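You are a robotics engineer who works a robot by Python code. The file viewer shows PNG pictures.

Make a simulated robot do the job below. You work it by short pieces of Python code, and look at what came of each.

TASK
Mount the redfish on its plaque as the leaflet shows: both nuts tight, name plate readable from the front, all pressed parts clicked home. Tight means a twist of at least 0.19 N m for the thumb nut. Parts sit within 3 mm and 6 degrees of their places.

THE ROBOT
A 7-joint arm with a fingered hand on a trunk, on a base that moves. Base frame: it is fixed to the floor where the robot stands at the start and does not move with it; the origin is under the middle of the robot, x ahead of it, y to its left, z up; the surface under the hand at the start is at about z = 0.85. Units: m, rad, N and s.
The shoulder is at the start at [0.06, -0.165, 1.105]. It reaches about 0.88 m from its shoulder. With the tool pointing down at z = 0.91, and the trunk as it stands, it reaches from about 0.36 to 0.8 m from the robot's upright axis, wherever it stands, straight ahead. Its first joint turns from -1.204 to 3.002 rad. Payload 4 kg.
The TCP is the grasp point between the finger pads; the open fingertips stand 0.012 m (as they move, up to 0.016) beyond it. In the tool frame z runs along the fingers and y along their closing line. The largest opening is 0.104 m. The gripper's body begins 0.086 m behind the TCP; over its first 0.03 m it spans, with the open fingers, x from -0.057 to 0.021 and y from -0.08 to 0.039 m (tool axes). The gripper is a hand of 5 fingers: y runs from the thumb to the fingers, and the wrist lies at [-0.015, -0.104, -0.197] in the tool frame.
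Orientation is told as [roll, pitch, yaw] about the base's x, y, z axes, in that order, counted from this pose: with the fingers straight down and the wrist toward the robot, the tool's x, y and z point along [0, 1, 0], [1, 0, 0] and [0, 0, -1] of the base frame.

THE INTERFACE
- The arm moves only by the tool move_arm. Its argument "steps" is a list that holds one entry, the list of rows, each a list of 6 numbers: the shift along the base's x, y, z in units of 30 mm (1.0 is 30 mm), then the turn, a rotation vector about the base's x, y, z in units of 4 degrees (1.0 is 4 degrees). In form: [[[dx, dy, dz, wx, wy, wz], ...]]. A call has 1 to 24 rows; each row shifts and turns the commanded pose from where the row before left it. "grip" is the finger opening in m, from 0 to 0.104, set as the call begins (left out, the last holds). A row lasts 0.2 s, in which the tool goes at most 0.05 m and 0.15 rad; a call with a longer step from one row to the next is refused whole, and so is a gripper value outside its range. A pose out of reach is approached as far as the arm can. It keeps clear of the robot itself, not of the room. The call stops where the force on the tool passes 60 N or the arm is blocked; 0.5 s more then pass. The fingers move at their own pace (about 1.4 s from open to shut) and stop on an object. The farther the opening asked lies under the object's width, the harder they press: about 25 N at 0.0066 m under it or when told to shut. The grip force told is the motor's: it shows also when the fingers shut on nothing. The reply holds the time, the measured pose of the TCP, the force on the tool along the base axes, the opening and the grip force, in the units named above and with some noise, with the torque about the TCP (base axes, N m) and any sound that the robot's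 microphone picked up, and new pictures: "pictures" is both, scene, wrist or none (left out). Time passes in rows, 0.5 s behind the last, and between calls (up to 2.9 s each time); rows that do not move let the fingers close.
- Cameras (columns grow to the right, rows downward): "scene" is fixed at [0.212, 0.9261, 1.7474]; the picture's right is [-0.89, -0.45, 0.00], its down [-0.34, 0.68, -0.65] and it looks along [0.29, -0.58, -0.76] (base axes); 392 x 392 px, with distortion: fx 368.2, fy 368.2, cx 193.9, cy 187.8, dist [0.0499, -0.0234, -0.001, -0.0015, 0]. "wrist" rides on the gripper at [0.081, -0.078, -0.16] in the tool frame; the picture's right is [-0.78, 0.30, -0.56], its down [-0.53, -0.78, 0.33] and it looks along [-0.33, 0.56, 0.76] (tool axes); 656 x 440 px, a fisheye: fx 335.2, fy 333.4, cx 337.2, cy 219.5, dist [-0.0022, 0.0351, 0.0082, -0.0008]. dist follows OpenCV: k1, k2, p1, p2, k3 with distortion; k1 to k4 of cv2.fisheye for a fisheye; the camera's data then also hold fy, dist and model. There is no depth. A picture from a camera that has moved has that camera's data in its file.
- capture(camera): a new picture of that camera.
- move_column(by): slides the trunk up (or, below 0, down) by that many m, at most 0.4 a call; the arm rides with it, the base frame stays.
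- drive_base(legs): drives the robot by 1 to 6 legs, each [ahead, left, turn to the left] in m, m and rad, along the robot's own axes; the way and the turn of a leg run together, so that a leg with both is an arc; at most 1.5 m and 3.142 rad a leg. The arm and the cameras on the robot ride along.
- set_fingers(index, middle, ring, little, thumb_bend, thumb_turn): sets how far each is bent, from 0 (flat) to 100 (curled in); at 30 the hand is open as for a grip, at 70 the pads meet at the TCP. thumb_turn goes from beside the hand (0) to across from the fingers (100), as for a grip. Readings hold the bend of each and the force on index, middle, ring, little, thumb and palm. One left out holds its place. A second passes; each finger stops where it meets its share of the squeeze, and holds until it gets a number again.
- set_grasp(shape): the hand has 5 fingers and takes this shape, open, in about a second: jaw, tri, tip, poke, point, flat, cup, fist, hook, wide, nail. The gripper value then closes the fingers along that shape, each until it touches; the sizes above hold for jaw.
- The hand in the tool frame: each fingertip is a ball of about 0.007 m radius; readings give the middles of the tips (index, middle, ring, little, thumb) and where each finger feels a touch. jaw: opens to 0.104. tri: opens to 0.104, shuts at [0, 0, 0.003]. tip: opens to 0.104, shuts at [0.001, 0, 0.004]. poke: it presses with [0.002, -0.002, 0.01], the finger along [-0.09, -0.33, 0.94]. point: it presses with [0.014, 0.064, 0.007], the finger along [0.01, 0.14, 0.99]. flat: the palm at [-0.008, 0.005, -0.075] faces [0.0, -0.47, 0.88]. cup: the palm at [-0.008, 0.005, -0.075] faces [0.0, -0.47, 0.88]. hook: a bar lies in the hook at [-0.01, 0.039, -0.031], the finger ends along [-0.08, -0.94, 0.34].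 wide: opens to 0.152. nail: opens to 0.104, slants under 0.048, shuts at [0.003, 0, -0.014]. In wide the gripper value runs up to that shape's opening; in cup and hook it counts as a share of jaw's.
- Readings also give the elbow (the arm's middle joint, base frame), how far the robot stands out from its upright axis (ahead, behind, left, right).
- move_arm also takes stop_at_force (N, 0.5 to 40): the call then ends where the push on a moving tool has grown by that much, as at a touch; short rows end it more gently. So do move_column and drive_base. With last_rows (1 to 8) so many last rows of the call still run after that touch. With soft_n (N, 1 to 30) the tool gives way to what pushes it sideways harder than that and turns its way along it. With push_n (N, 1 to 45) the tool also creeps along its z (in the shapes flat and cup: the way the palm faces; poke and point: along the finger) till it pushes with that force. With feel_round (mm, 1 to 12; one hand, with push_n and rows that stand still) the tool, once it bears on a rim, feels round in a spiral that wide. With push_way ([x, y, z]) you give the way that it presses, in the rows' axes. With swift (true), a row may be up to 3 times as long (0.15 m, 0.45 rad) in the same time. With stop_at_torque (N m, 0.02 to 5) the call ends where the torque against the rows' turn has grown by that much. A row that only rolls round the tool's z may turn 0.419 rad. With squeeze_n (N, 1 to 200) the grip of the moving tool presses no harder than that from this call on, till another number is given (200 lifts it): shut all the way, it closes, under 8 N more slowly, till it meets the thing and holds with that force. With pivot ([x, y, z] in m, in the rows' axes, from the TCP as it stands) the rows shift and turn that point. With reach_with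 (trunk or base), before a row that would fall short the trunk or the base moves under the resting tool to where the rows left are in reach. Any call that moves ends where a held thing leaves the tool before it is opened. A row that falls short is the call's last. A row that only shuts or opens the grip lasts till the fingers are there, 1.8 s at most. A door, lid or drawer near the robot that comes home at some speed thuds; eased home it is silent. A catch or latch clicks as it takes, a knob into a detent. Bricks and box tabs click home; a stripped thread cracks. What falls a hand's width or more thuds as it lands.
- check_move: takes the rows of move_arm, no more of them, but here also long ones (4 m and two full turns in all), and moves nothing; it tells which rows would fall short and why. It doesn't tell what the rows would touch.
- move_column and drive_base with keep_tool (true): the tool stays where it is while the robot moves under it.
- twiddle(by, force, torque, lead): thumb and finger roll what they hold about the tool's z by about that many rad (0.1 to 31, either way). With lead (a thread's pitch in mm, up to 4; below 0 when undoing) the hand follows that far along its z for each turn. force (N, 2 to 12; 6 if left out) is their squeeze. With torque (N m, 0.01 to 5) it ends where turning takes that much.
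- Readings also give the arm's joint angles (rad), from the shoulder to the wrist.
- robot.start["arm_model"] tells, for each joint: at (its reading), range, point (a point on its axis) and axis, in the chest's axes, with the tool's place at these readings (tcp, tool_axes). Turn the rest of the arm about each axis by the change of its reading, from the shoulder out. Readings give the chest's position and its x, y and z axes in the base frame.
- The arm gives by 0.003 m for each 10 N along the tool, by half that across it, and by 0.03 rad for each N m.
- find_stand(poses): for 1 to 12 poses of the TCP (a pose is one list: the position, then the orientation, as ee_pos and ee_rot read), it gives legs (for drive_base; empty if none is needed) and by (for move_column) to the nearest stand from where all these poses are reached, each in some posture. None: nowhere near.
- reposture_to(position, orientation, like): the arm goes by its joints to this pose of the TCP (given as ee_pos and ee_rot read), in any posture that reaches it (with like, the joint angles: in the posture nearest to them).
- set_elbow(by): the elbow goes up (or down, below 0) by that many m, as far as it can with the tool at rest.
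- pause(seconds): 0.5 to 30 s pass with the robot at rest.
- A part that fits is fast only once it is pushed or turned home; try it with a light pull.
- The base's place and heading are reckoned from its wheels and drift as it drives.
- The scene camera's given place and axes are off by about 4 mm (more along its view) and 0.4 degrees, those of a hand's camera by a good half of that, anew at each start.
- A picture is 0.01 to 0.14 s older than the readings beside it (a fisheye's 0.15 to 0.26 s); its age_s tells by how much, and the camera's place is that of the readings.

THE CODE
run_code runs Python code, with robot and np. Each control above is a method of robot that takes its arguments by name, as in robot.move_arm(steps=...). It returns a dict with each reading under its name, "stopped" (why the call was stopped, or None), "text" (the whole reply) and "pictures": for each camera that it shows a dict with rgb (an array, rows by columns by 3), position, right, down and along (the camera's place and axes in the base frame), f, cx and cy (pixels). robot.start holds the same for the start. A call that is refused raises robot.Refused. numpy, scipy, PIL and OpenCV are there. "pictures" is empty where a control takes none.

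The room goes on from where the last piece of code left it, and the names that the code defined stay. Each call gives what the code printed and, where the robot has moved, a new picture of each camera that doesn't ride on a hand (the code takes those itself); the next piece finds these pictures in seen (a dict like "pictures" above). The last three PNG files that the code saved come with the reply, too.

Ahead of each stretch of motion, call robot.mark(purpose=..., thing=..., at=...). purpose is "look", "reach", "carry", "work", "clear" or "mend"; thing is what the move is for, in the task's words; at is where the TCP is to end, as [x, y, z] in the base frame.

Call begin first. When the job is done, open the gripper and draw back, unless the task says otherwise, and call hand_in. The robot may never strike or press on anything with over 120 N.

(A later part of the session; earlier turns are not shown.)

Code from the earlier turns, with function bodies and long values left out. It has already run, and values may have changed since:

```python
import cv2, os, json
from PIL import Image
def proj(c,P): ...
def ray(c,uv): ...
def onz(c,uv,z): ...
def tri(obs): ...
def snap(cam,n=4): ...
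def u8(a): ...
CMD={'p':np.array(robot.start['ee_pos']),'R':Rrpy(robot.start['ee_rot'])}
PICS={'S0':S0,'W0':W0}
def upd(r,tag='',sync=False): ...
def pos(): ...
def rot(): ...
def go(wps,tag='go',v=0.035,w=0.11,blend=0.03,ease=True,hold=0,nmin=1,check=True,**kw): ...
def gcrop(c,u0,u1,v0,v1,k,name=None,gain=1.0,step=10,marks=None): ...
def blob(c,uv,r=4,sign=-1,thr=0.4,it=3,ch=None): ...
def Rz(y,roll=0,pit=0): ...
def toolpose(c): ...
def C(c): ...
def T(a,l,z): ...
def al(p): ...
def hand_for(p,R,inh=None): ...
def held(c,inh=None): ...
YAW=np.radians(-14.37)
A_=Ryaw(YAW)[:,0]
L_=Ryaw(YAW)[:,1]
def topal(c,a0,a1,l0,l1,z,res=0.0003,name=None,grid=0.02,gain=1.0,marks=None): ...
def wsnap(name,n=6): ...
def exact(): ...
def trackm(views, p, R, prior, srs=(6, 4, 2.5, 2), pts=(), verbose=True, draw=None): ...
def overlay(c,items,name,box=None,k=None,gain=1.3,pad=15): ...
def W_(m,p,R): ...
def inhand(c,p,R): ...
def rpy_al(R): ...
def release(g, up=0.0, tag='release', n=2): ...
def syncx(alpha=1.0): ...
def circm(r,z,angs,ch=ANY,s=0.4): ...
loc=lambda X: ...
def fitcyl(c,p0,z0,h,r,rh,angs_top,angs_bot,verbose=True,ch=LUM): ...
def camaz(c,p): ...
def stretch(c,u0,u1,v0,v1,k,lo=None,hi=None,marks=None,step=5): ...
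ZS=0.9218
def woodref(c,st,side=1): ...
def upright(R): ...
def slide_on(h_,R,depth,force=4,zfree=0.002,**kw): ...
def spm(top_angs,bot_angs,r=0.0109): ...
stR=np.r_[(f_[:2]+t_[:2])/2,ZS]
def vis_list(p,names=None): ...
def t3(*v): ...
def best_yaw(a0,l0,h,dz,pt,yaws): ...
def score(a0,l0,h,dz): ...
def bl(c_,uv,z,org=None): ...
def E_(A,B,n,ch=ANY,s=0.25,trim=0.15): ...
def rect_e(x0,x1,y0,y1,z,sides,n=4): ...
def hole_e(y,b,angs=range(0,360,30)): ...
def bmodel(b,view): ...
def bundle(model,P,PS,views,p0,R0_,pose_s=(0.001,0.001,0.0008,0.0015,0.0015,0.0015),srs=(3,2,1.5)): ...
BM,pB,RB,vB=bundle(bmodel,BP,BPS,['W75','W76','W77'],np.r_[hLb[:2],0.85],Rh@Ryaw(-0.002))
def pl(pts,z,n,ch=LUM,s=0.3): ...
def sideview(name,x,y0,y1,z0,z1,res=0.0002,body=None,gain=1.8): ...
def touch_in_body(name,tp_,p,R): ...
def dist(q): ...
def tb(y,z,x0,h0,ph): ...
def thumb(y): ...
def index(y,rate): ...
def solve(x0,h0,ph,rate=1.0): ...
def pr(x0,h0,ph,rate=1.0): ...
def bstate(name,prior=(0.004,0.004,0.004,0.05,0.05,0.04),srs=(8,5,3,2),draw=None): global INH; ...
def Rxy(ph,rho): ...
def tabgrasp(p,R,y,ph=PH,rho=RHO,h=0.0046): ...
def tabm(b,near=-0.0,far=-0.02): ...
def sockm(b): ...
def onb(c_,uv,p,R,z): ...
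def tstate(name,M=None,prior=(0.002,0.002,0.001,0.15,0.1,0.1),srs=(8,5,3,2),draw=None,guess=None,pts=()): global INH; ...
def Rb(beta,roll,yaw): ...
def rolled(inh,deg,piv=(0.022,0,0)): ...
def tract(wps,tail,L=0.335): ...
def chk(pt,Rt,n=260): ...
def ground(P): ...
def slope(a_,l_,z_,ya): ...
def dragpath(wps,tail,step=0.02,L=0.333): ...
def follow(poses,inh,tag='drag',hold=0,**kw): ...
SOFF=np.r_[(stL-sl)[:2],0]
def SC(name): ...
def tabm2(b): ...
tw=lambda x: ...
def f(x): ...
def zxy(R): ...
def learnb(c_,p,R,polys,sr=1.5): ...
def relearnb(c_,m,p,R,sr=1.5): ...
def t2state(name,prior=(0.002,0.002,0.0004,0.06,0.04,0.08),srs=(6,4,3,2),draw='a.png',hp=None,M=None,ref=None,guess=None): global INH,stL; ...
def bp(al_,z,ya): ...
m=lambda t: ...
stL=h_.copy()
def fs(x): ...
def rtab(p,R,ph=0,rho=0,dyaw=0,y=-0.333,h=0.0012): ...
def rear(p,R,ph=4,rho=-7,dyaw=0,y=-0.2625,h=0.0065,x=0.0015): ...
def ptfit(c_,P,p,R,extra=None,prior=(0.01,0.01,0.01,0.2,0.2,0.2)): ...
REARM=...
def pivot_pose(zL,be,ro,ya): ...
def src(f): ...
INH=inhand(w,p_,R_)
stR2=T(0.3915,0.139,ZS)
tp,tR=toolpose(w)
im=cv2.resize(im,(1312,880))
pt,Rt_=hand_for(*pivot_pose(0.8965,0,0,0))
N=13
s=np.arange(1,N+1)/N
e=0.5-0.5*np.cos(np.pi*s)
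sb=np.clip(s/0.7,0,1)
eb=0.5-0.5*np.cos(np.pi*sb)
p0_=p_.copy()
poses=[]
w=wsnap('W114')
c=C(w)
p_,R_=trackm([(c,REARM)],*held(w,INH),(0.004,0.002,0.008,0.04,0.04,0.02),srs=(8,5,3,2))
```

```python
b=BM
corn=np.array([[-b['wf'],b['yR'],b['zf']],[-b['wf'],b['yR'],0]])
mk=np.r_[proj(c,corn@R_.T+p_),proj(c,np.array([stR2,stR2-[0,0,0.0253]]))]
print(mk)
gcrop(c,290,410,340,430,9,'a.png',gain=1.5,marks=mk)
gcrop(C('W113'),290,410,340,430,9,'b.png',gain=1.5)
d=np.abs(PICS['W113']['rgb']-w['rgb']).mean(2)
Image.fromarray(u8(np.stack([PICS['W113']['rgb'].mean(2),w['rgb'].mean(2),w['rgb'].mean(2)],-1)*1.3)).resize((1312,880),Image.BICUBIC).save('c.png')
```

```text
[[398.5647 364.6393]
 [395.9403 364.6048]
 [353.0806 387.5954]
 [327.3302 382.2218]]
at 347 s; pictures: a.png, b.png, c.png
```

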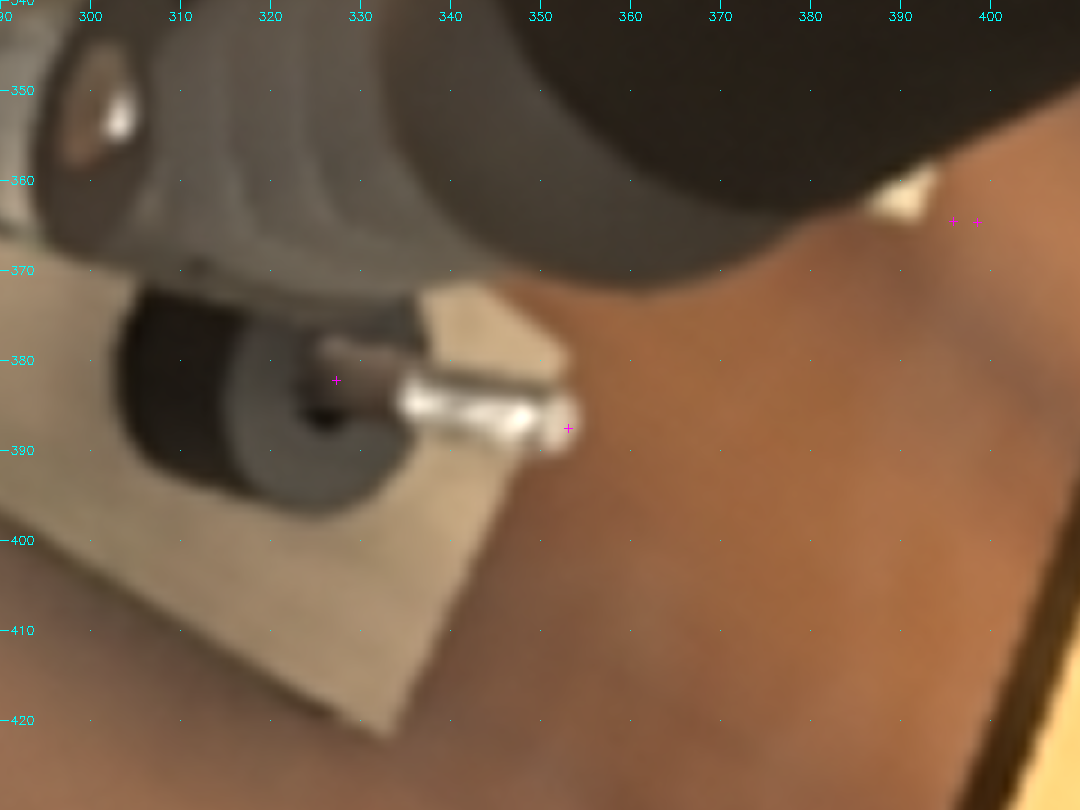

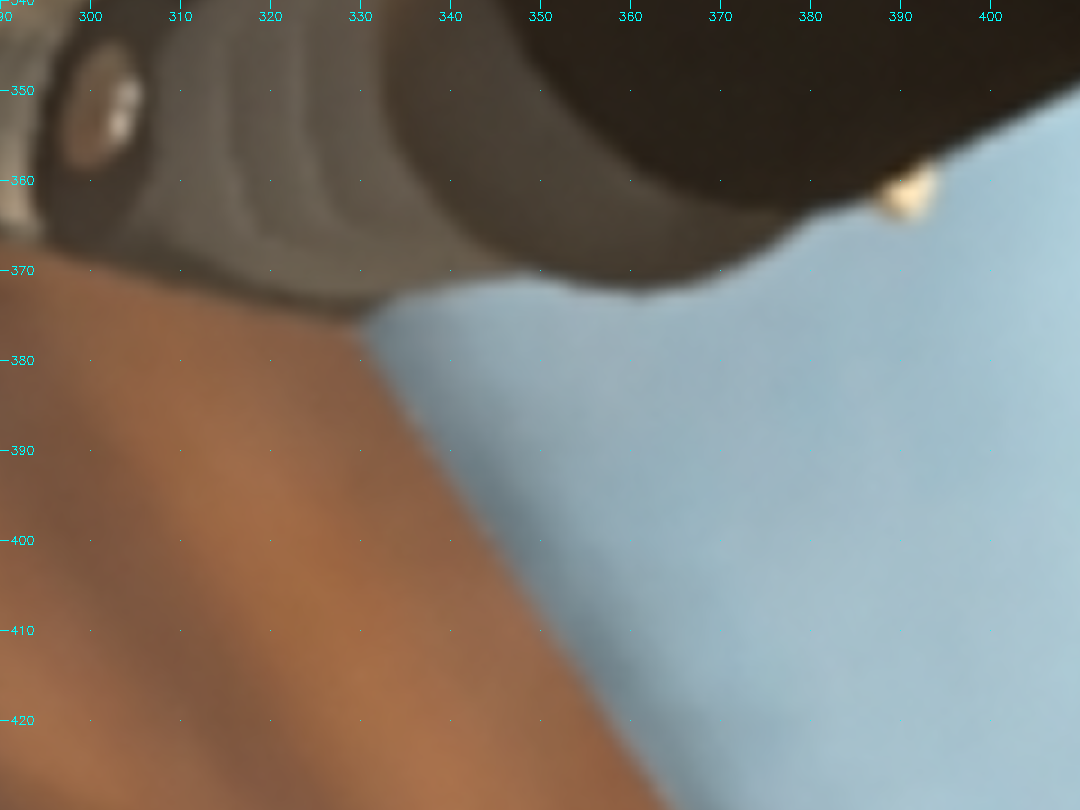

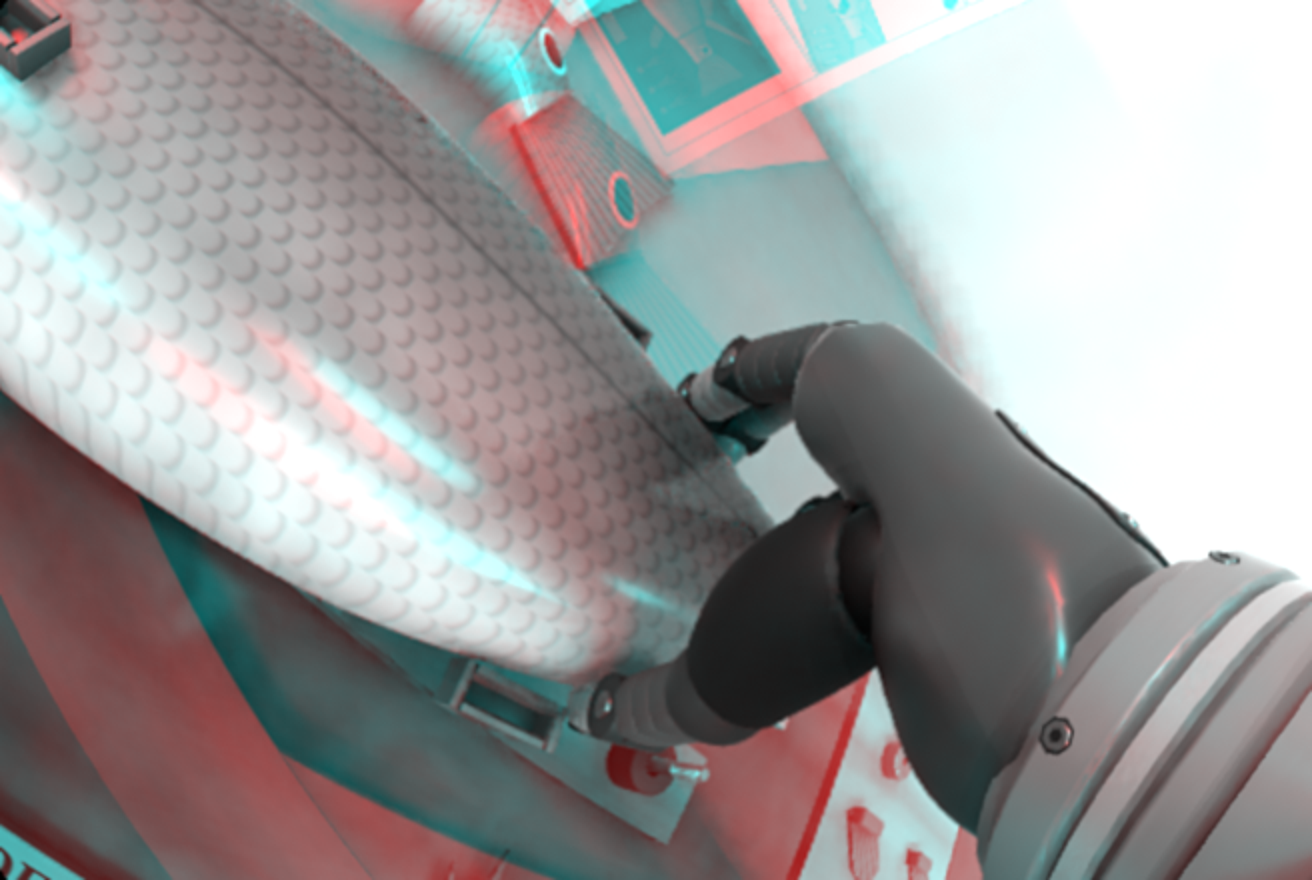

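```python
ph,Rhh=held(w,INH)
print('held',al(ph),rpy_al(Rhh),al(ph+Rhh@[0,-0.321,0]))
print(proj(c,corn@Rhh.T+ph))
tipuv=np.array([352.2,386.7]); spuv=np.array([326.3,382.5])
st_a=onz(c,tipuv,ZS); print('stud tip',al(st_a))
cc,h_,r_,rh_=fitcyl(c,stR2,0.883,0.0135,0.011,0.0037,np.r_[100:300:15],np.r_[100:200:15])
print(al(stL),al(stR), np.linalg.norm((stL-stR)[:2]))
cuv=np.array([392.0,364.7]); v=ray(c,cuv)[0]; cp=np.array(c['position'])
for z in (0.926,0.928,0.930,0.932,0.934):
    X=onz(c,cuv,z); print(z,al(X),np.linalg.norm(X-(np.r_[st_a[:2],0.897]+0.321*L_)), np.hypot(b['yR'],b['wf']))
overlay(c,[circm(r_,h_,range(0,360,20))['X']+cc,circm(r_,0,range(0,360,20))['X']+cc,circm(0.003,0,range(0,360,30))['X']+st_a],'a.png',box=(290,410,340,430),k=9,gain=1.8);
```

```text
held [0.3921 0.4617 0.8973] [-5.4 -0.3  8.5] [0.4393 0.1456 0.9273]
[[393.9378 362.997 ]
 [391.3985 362.8384]]
stud tip [0.3917 0.1401 0.9218]
cyl [0.391  0.1394 0.883 ] h 0.0137 r 0.0110 rh 0.0039 med 0.12
[0.3928 0.4603 0.9217] [0.3902 0.1418 0.9218] 0.3184306397389325
0.926 [0.4216 0.1153 0.926 ] 0.3482813716235843 0.34363727860854615
0.928 [0.4205 0.1178 0.928 ] 0.34592480438200807 0.34363727860854615
0.93 [0.4195 0.1203 0.93  ] 0.3435845238581473 0.34363727860854615
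0.932 [0.4184 0.1227 0.932 ] 0.3412608651227137 0.34363727860854615
0.934 [0.4174 0.1252 0.934 ] 0.33895417002177464 0.34363727860854615
at 347 s; pictures: a.png
```

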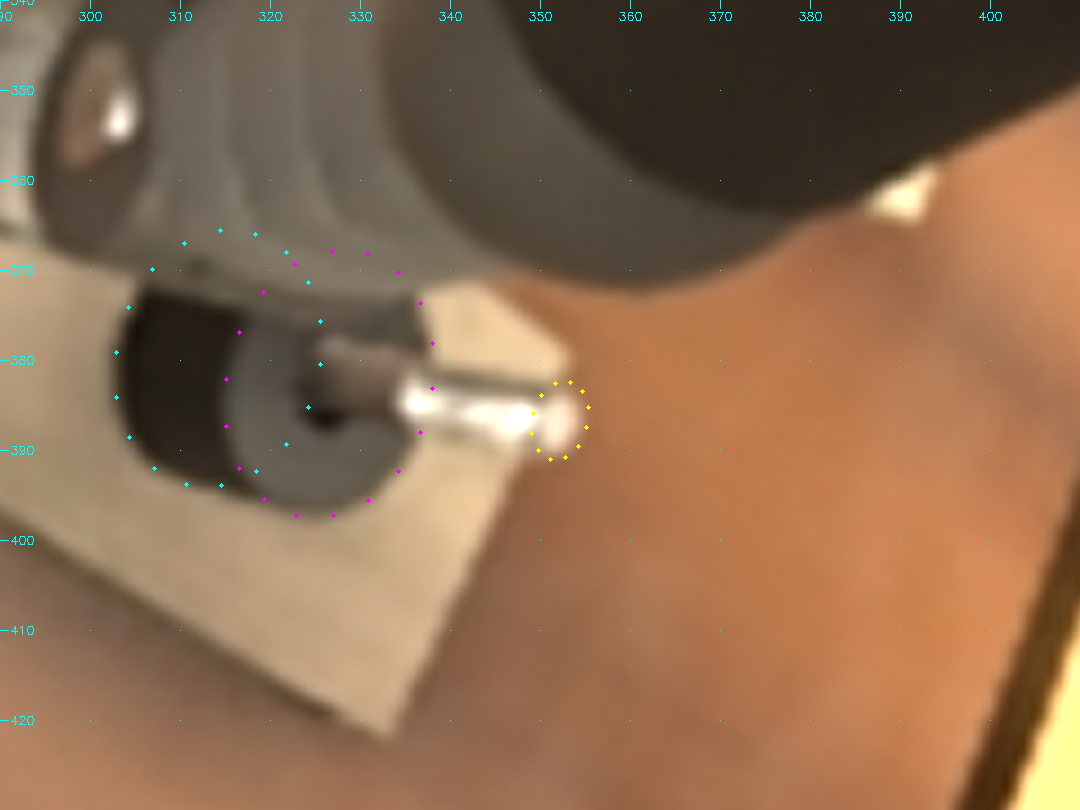

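```python
stR=T(0.3916,0.1398,ZS)
holeR=T(0.4383,0.1454,0.9260)
holeL=T(0.3926,0.4612,0.8972)
d=holeL-holeR; ya0=np.degrees(np.arctan2(-(d@A_),d@L_)); be0=np.degrees(np.arcsin(d[2]/np.linalg.norm(d))); print(ya0,be0,np.linalg.norm(d))
Rbody=Rb(be0,-0.3,ya0); pbody=holeR-Rbody@[0,-0.321,0]; INH=inhand(w,pbody,Rbody); print(al(pbody))
ya1=np.degrees(np.arctan2(stR@A_-pbody@A_,0.3196)); print(ya1)
syncx(0.5)
N=7; s=np.arange(1,N+1)/N; e=0.5-0.5*np.cos(np.pi*s)
poses=[(pbody-0.0004*L_*e[k],Rb(be0,-0.3,ya0+(ya1-ya0)*e[k])) for k in range(N)]
r=follow(poses,INH,'swing2',hold=3)
w=wsnap('W115'); c=C(w); PICS['S115']=snap('scene',6)
ph,Rhh=held(w,INH); print('held',al(ph),rpy_al(Rhh),al(ph+Rhh@[0,-0.321,0]))
gcrop(c,0,656,0,440,2,'a.png',gain=1.3,step=20)
gcrop(PICS['S115'],170,290,110,240,8,'b.png',gain=1.2);
```

```text
8.2342163626856 -5.157359529833364 0.3203865946009602
[0.3925 0.4618 0.8971]
-0.1635872071085083
swing2 t=349.0 pos [0.4316, 0.0961, 0.9324] rot [-0.188, 0.026, -0.239] F [0.0, 0.4, -2.5] M [0.05, 0.01, -0.02] w 0.0765 gf 16.0 ff [8.4, 4.1, 0.0, 0.1, 12.6, 0.0] 
   | mean force: [0.07, 0.05, -2.52] | touch: [[0.0101, 0.0418, 0.0044], [-0.0077, 0.0378, 0.0035], -, -, [0.002, -0.0399, 0.0035]] | joints allow a turn about the tool's z of: [5.236, -0.873]
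held [0.3913 0.46   0.8996] [-4.8 -0.4  0.3] [0.3927 0.1401 0.9263]
at 349 s; pictures: scene, a.png, b.png
```

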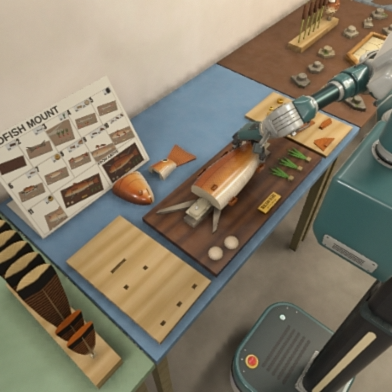

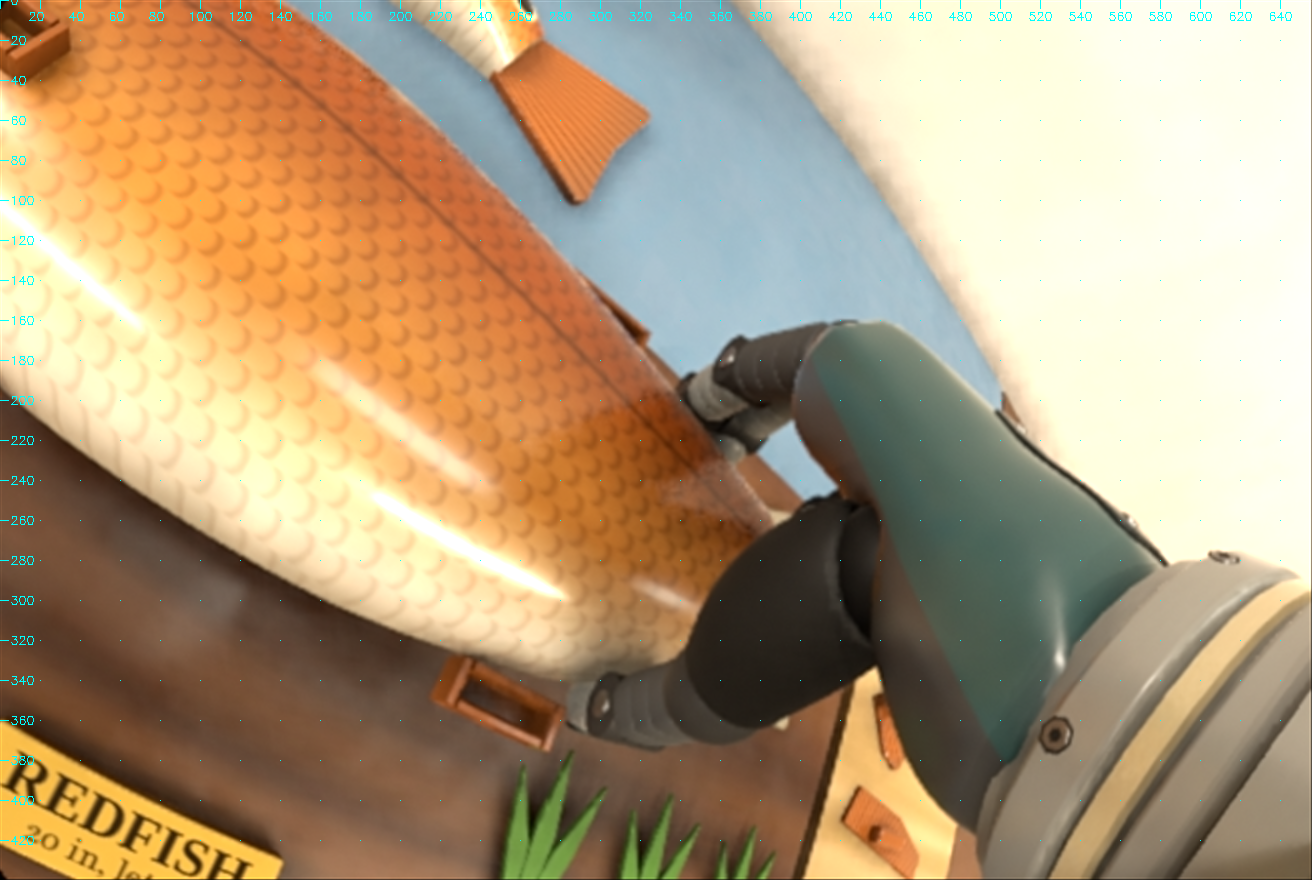

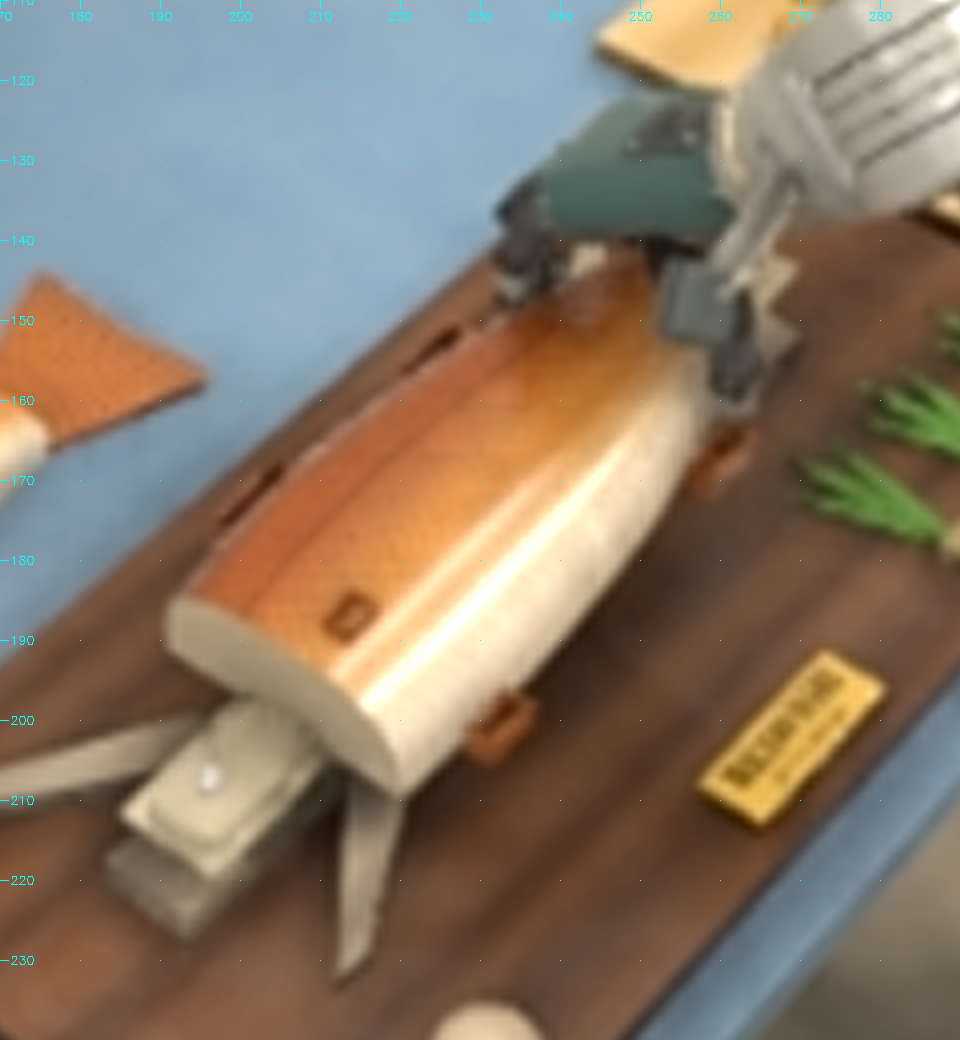

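```python
def regal(c1,c2,a0,a1,l0,l1,z,res=0.0003):
    i1=topal(c1,a0,a1,l0,l1,z,res=res,grid=0); i2=topal(c2,a0,a1,l0,l1,z,res=res,grid=0)
    g1=cv2.cvtColor(i1,cv2.COLOR_RGB2GRAY).astype(np.float32); g2=cv2.cvtColor(i2,cv2.COLOR_RGB2GRAY).astype(np.float32)
    g1=(i1[...,0].astype(np.float32)-i1[...,2])*0.5+g1*0.5; g2=(i2[...,0].astype(np.float32)-i2[...,2])*0.5+g2*0.5
    M=np.eye(2,3,dtype=np.float32); cc_,M=cv2.findTransformECC(g1,g2,M,cv2.MOTION_TRANSLATION,(3,100,1e-6),None,5)
    print('shift 2-1: da %.1f dl %.1f mm cc %.3f'%(-M[1,2]*res*1e3,-M[0,2]*res*1e3,cc_)); return np.hstack([i1,i2])
c1=C('W114')
i1=regal(c1,c,0.60,0.67,0.245,0.32,0.857)
print(al(onz(c1,(253,425),0.888)),al(onz(c,(285,376),0.888)))
print(al(onz(c1,(30,439),0.875)),al(onz(c1,(0,420),0.875)),al(onz(c,(0,360),0.875)),al(onz(c,(141,430),0.875)))
i2=topal(c1,0.22,0.36,0.06,0.36,0.878,res=0.0004,gain=1.5); i3=topal(c,0.22,0.36,0.06,0.36,0.878,res=0.0004,gain=1.5)
Image.fromarray(i1).save('a.png'); Image.fromarray(np.vstack([i2,i3])).save('b.png')
print(tri([(c1,(253,425)),(c,(285,376))]))
```

```text
shift 2-1: da -1.1 dl -1.2 mm cc 0.998
[0.34   0.1713 0.888 ] [0.3381 0.1706 0.888 ]
[0.2654 0.2757 0.875 ] [0.2653 0.2935 0.875 ] [0.2688 0.3253 0.875 ] [0.2689 0.2404 0.875 ]
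(array([0.3688, 0.0708, 0.8725]), [array([0.5, 0.4]), array([-0.6, -0.4])])
at 349 s; pictures: a.png, b.png
```

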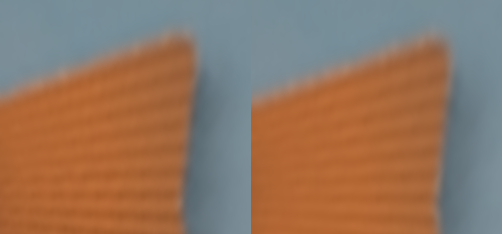

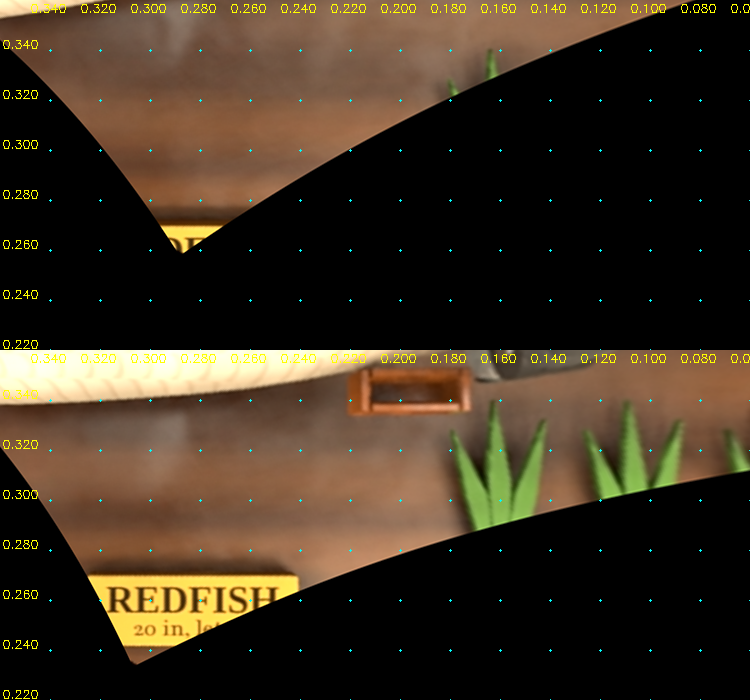

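```python
robot.mark(purpose="work",thing="body",at=[float(x) for x in pos()-[0,0,0.025]])
syncx(0.5)
pc,Rc=CMD['p']+CMD['R']@INH[0],CMD['R']@INH[1]
print(al(pc),rpy_al(Rc),al(pc+Rc@[0,-0.321,0]))
hR=pc+Rc@[0,-0.321,0]
def pose_ends(hl,hr,roll):
    d=hl-hr; ya=np.degrees(np.arctan2(-(d@A_),d@L_)); be=np.degrees(np.arcsin(d[2]/np.linalg.norm(d))); R=Rb(be,roll,ya); return hr-R@[0,-0.321,0],R
tR_=T(0.3911,0.1394,0); tL_=T(0.3920,0.4603,0.8980)
zs_=[0.9255,0.9245,0.923,0.9215,0.92,0.918,0.916,0.914,0.912]
poses=[]
for k,z in enumerate(zs_):
    f=min(1,(k+1)/2); hr=np.r_[(hR+(tR_-hR)*f)[:2],z]; hl=pc+(tL_-pc)*min(1,(k+1)/4)
    poses.append(pose_ends(hl,hr,-0.3))
r=follow(poses,INH,'lower',stop_at_force=2.5)
ph,Rhh=pos()+rot()@INH[0],rot()@INH[1]; print('held',al(ph),rpy_al(Rhh),al(ph+Rhh@[0,-0.321,0]))
```

```text
[0.391  0.4608 0.8992] [-4.8 -0.4  0.3] [0.3924 0.1409 0.9259]
lower t=351.2 pos [0.4294, 0.0966, 0.9207] rot [-0.155, 0.023, -0.249] F [0.8, -0.5, -3.0] M [-0.01, 0.0, -0.01] w 0.0778 gf 15.9 ff [7.9, 4.4, 0.0, 0.0, 12.0, 0.0] 
   | touch: [[0.0092, 0.0421, 0.0036], [-0.0063, 0.0382, 0.004], -, -, [0.0009, -0.0398, 0.0043]] | joints allow a turn about the tool's z of: [5.236, -0.873]
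held [0.3925 0.4612 0.8964] [-2.9 -0.5 -0.4] [0.3903 0.1406 0.9124]
at 351 s; pictures: scene
```

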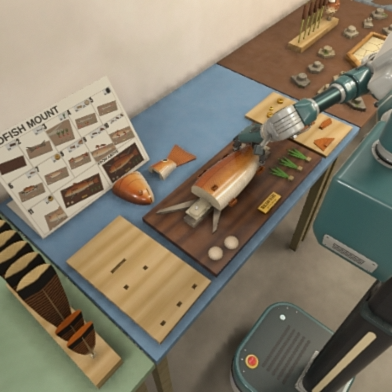

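```python
w=wsnap('W116'); c=C(w); PICS['S116']=snap('scene',6)
Image.fromarray(u8(np.stack([PICS['W115']['rgb'].mean(2),w['rgb'].mean(2),w['rgb'].mean(2)],-1)*1.3)).resize((1312,880),Image.BICUBIC).save('a.png')
gcrop(PICS['S116'],170,290,110,240,8,'b.png',gain=1.2);
```

```text
at 351 s; pictures: a.png, b.png
```

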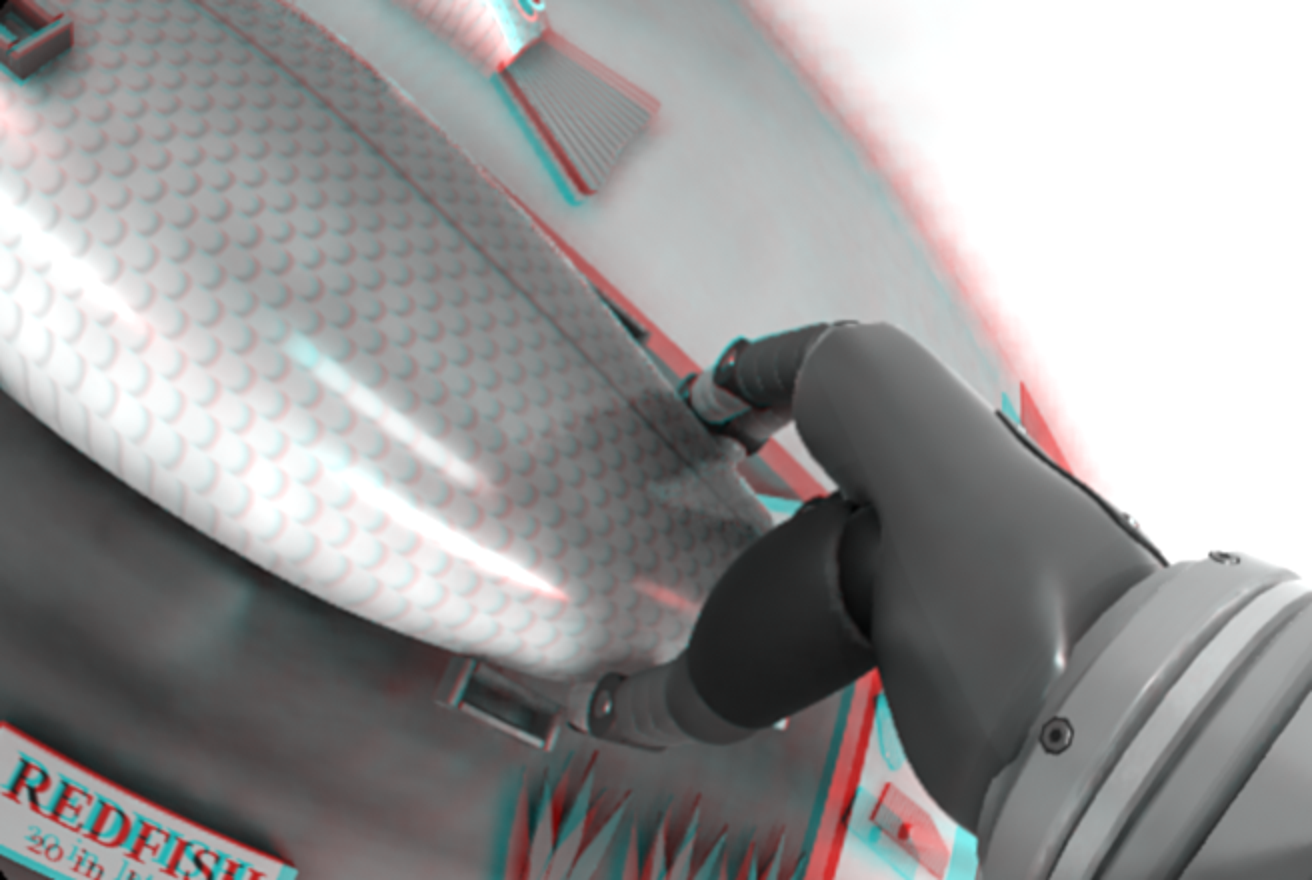

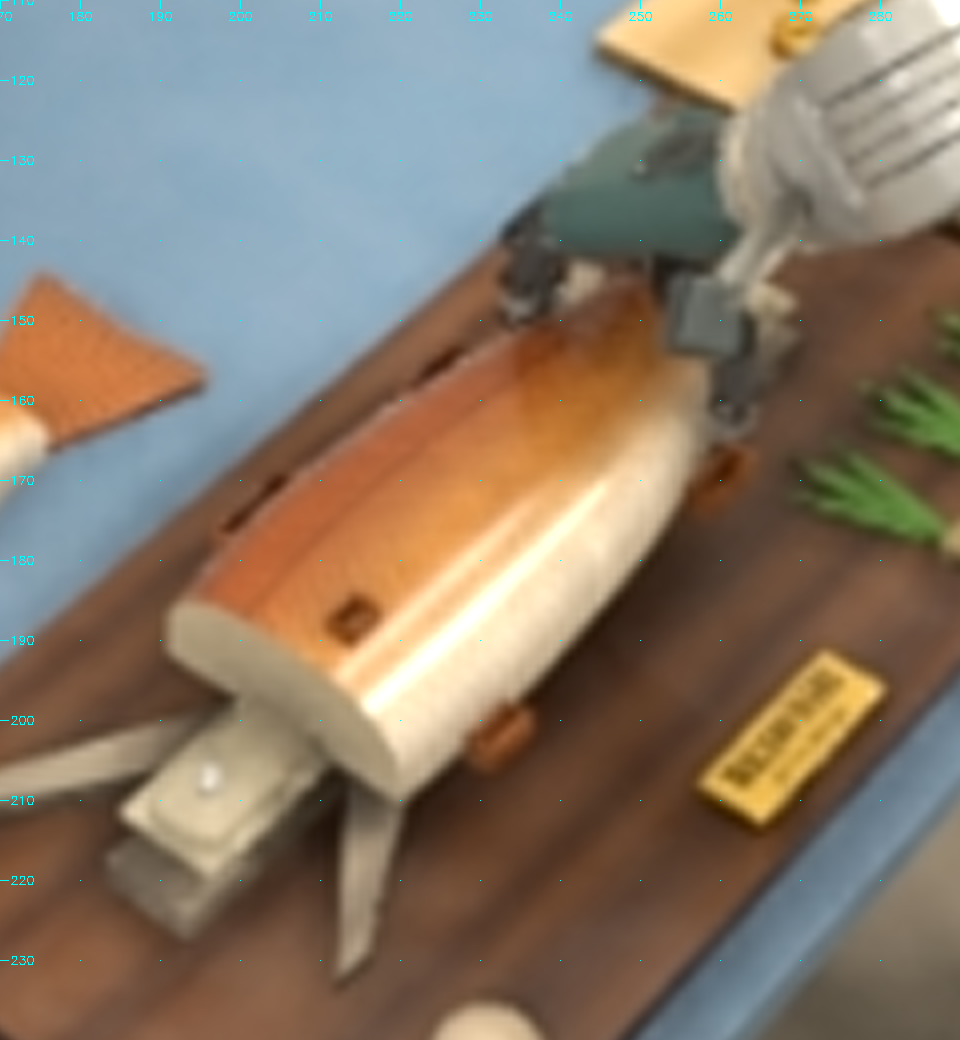

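```python
syncx(0.5)
tR_=T(0.3912,0.1398,0)
zs_=[0.910,0.9075,0.905,0.9025,0.900,0.898,0.8965,0.895,0.8935]
poses=[pose_ends(T(0.3922,0.4606,0.8965),np.r_[tR_[:2],z],-0.1) for z in zs_]
r=follow(poses,INH,'seat',stop_at_force=3.5)
ph,Rhh=pos()+rot()@INH[0],rot()@INH[1]; print('held',al(ph),rpy_al(Rhh),al(ph+Rhh@[0,-0.321,0]))
```

```text
seat t=353.2 pos [0.432, 0.0948, 0.9109] rot [-0.11, 0.032, -0.246] F [-1.0, -0.2, -1.0] M [0.03, -0.02, -0.09] w 0.0779 gf 15.4 ff [7.9, 4.3, 0.1, 0.1, 12.3, 0.0] STOP:stopped in row 8: the force on the tool changed by as much as was asked; the commanded pose now lies on the row's line, as far along as the tool got
   | touch: [[0.0087, 0.0419, 0.0056], [-0.0062, 0.037, 0.0047], -, -, [0.0009, -0.0407, 0.0046]] | joints allow a turn about the tool's z of: [5.236, -0.698] | stopped in row 8: the force on the tool changed by as much as was asked; the commanded pose now lies on the row's line, as far along as the tool got
held [0.3949 0.4609 0.8984] [-0.3 -0.  -0.3] [0.3933 0.1399 0.9   ]
at 353 s; pictures: scene
```

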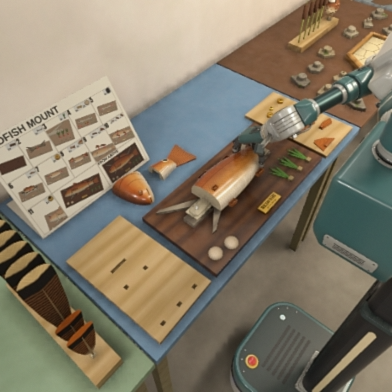

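```python
for nm,P,ys in (('nut1',T(0.487,-0.077,0.876),(0,-15,-30,-45)),('nut2',T(0.506,-0.18,0.876),(0,-15,-30,-45)),('R',T(0.3916,0.14,0.92),(20,0,-30,-60)),('L',T(0.392,0.46,0.92),(60,45,30,0,-30))):
    for y in ys: print(nm,y,chk(P,Rz(YAW+np.radians(y)),120))
print([k for k in PICS][-60:])
i1=topal(C('W75'),0.44,0.55,-0.22,-0.03,0.874,res=0.0002,grid=0.01); Image.fromarray(i1).save('a.png')
```

```text
nut1 0 every row is in reach
nut1 -15 every row is in reach
nut1 -30 every row is in reach
nut1 -45 every row is in reach
nut2 0 would fall short: row 1 (row 1: joint 3, 7 at its end (1 is at the shoulder); short by 0.063 m and 0.052 rad; another po
nut2 -15 every row is in reach
nut2 -30 every row is in reach
nut2 -45 every row is in reach
R 20 every row is in reach
R 0 every row is in reach
R -30 every row is in reach
R -60 every row is in reach
L 60 every row is in reach
L 45 every row is in reach
L 30 every row is in reach
L 0 every row is in reach
L -30 every row is in reach
['W70', 'W71', 'W72', 'W73', 'W74', 'W75', 'W76', 'W77', 'W78', 'W79', 'W80', 'W81', 'S11', 'W82', 'W83', 'S12', 'W84', 'W85', 'W86', 'W87', 'W88', 'W89', 'W90', 'W91', 'W92', 'W93', 'W94', 'W95', 'W96', 'W97', 'W98', 'S13', 'W99', 'S14', 'W100', 'S15', 'W101', 'W102', 'W103', 'W104', 'W105', 'S16', 'W106', 'W107', 'W108', 'S17', 'W109', 'S18', 'W110', 'W111', 'W112', 'S19', 'W113', 'S113', 'W114', 'S114', 'W115', 'S115', 'W116', 'S116']
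at 353 s; pictures: scene, a.png
```

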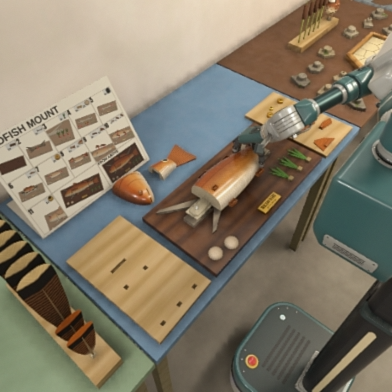

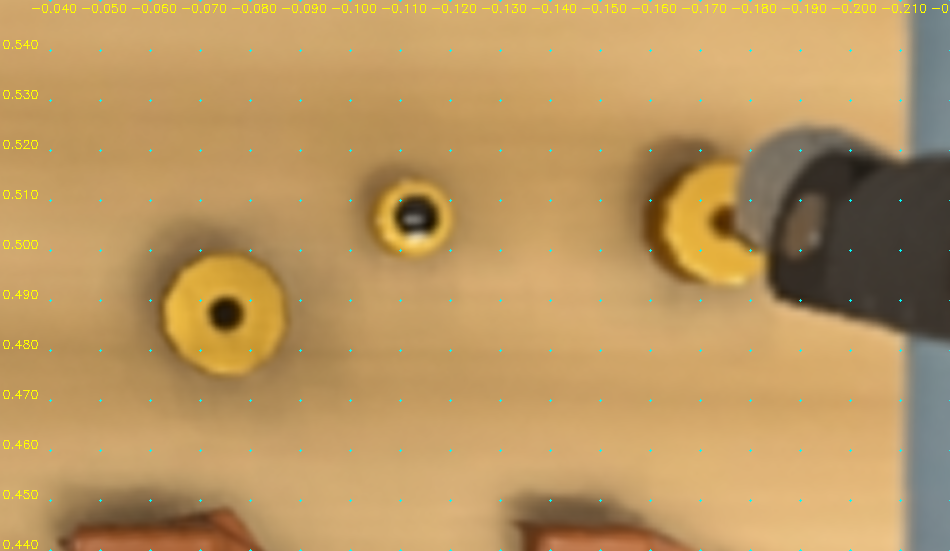

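```python
robot.mark(purpose="clear",thing="body",at=[float(x) for x in pos()+[0,0,0.055]])
r=release(0.094,n=2)
p0=CMD['p'].copy()
Rn1=Rz(YAW+np.radians(-12))
hov=T(0.487,-0.077,0.925)
robot.mark(purpose="reach",thing="thumb nut",at=[float(x) for x in hov])
r=go([(p0+[0,0,0.05],None),(T(0.45,0.02,0.965),Rn1),(hov,Rn1)],tag='to nut',v=0.03,blend=0.02)
r=upd(robot.set_grasp(shape='tip'),'tip')
w=wsnap('W117'); c=C(w); PICS['S117']=snap('scene',6)
gcrop(c,0,656,0,440,2,'a.png',gain=1.1,step=20)
gcrop(PICS['S117'],170,290,110,240,8,'b.png',gain=1.2);
```

```text
release t=354.6 pos [0.4311, 0.094, 0.9093] rot [-0.109, 0.032, -0.242] F [-0.2, 0.4, 0.4] M [0.0, 0.01, 0.02] w 0.0947 gf 0.0 ff [0.0, 0.0, 0.1, 0.1, 0.1, 0.0] 
   | mean force: [-0.14, -0.23, -0.16] | joints allow a turn about the tool's z of: [5.236, -0.698]
to nut t=357.6 pos [0.4515, -0.1963, 0.9229] rot [0.001, 0.005, -0.462] F [-0.6, 0.9, 0.1] M [0.02, -0.01, 0.02] w 0.0946 gf 0.1 ff [0.0, 0.1, 0.1, 0.1, 0.0, 0.0] 
   | joints allow a turn about the tool's z of: [5.76, -0.175]
   err [-1.2 -0.8 -2.1] [ 0.18  0.23 -0.1 ]
tip t=358.5 pos [0.4507, -0.1965, 0.9235] rot [0.001, 0.005, -0.462] F [0.8, 0.5, -0.3] M [0.05, 0.01, -0.02] w 0.0999 gf 0.1 ff [0.0, 0.0, 0.1, 0.0, 0.0, 0.1]
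at 360 s; pictures: scene, a.png, b.png
```

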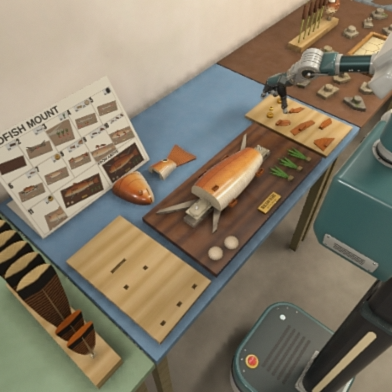

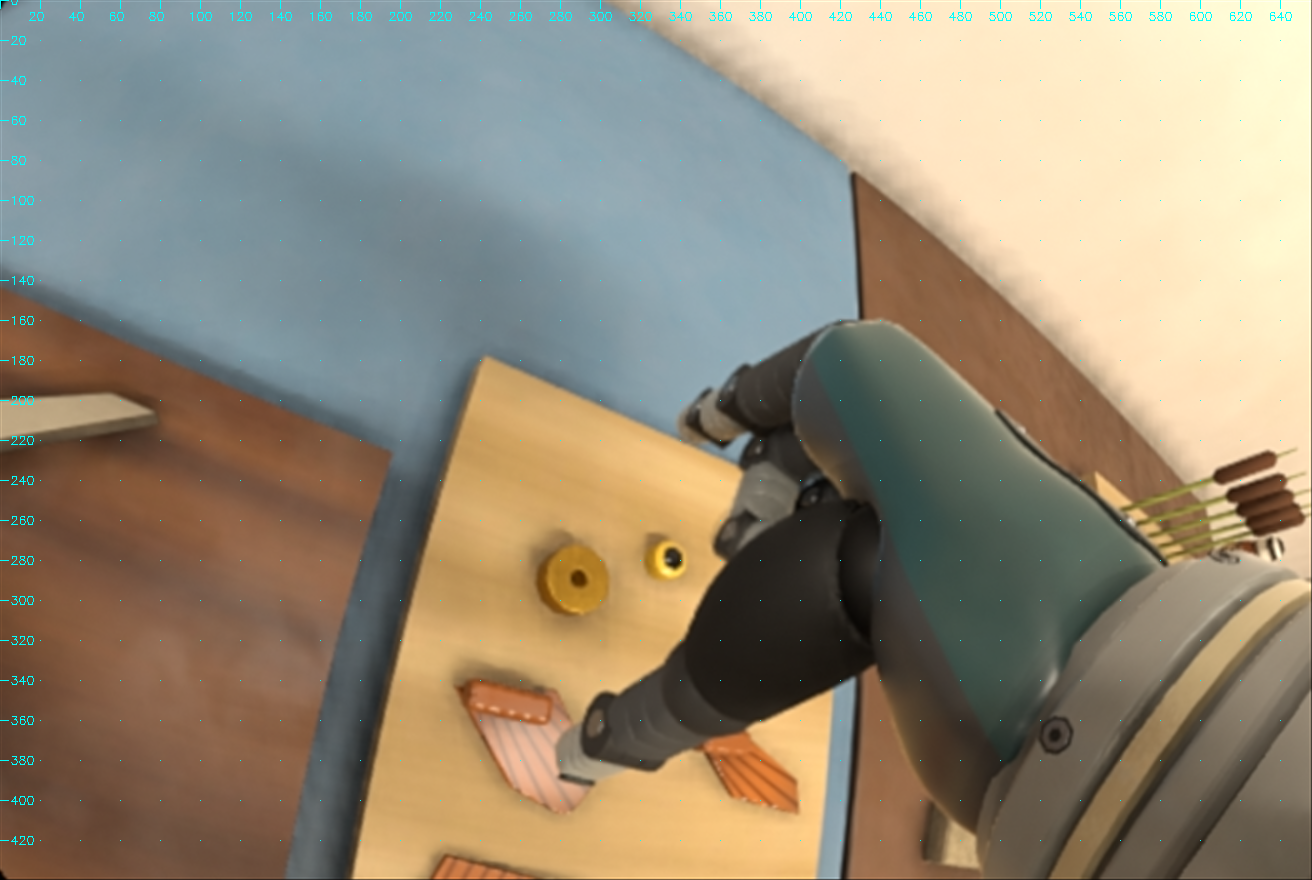

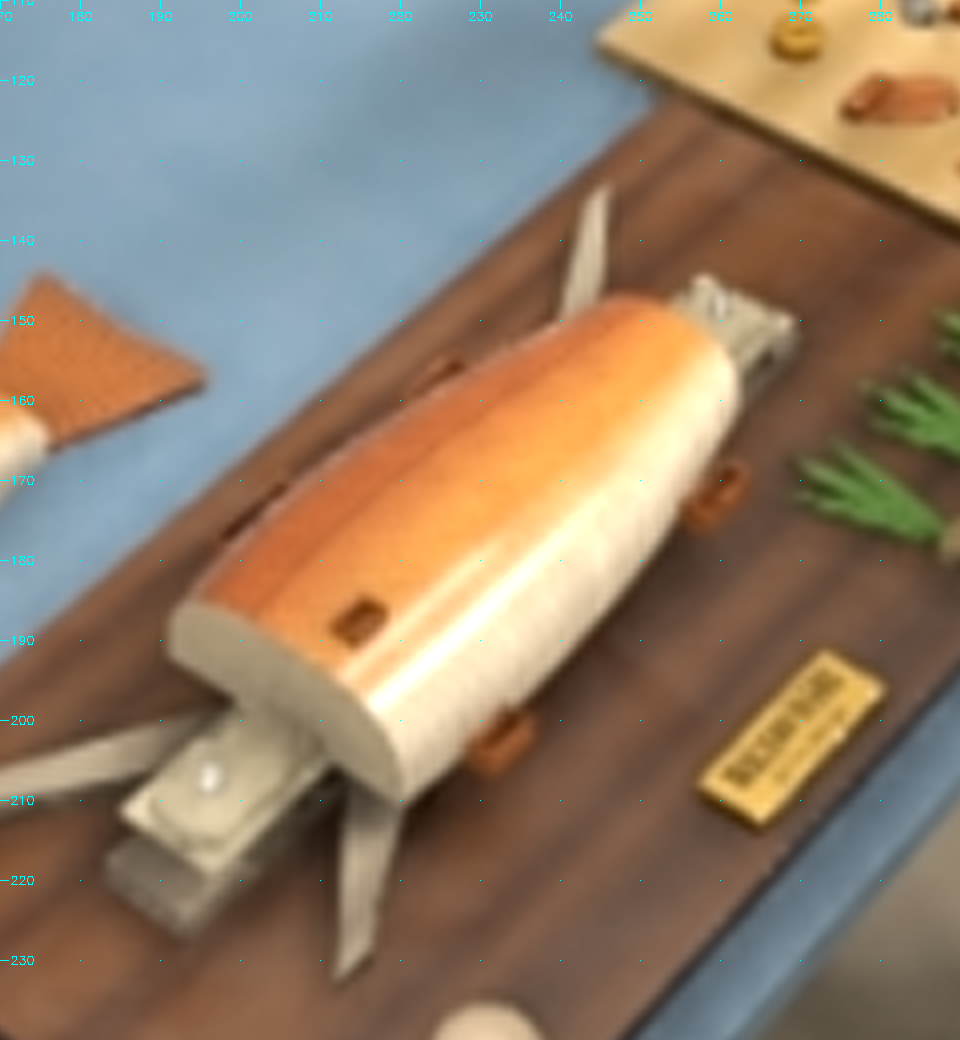

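```python
uvh=blob(c,(289.3,288.8),r=6)
c75=C('W75'); uv75=blob(c75,proj(c75,T(0.4872,-0.0752,0.874)),r=5)
print(uvh,uv75)
P0=onz(c,uvh,0.874); print(al(P0))
az=camaz(c,P0); print(az)
for zt_ in (0.864,):
    n1,hn,rn,rhn=fitcyl(c,P0,zt_,0.009,0.012,0.0033,range(0,360,15),az+np.arange(-70,71,14))
print('tray corner',al(onz(c,(242.5,178),0.864)),al(onz(c,(242.5,178),0.862)))
overlay(c,[circm(rn,hn,range(0,360,20))['X']+n1,circm(rn,0,range(0,360,20))['X']+n1,circm(rhn,hn,range(0,360,30))['X']+n1],'a.png',box=(255,355,255,325),k=11,gain=1.3);
gcrop(c,255,355,255,325,11,'b.png',gain=1.3);
```

```text
[289.1006 288.8431] [182.6502 340.8533]
[ 0.4872 -0.077   0.874 ]
109.11566728859498
cyl [ 0.4869 -0.0771  0.864 ] h 0.0100 r 0.0123 rh 0.0031 med 0.12
tray corner [ 0.5629 -0.0244  0.864 ] [ 0.5641 -0.0247  0.862 ]
at 360 s; pictures: a.png, b.png
```

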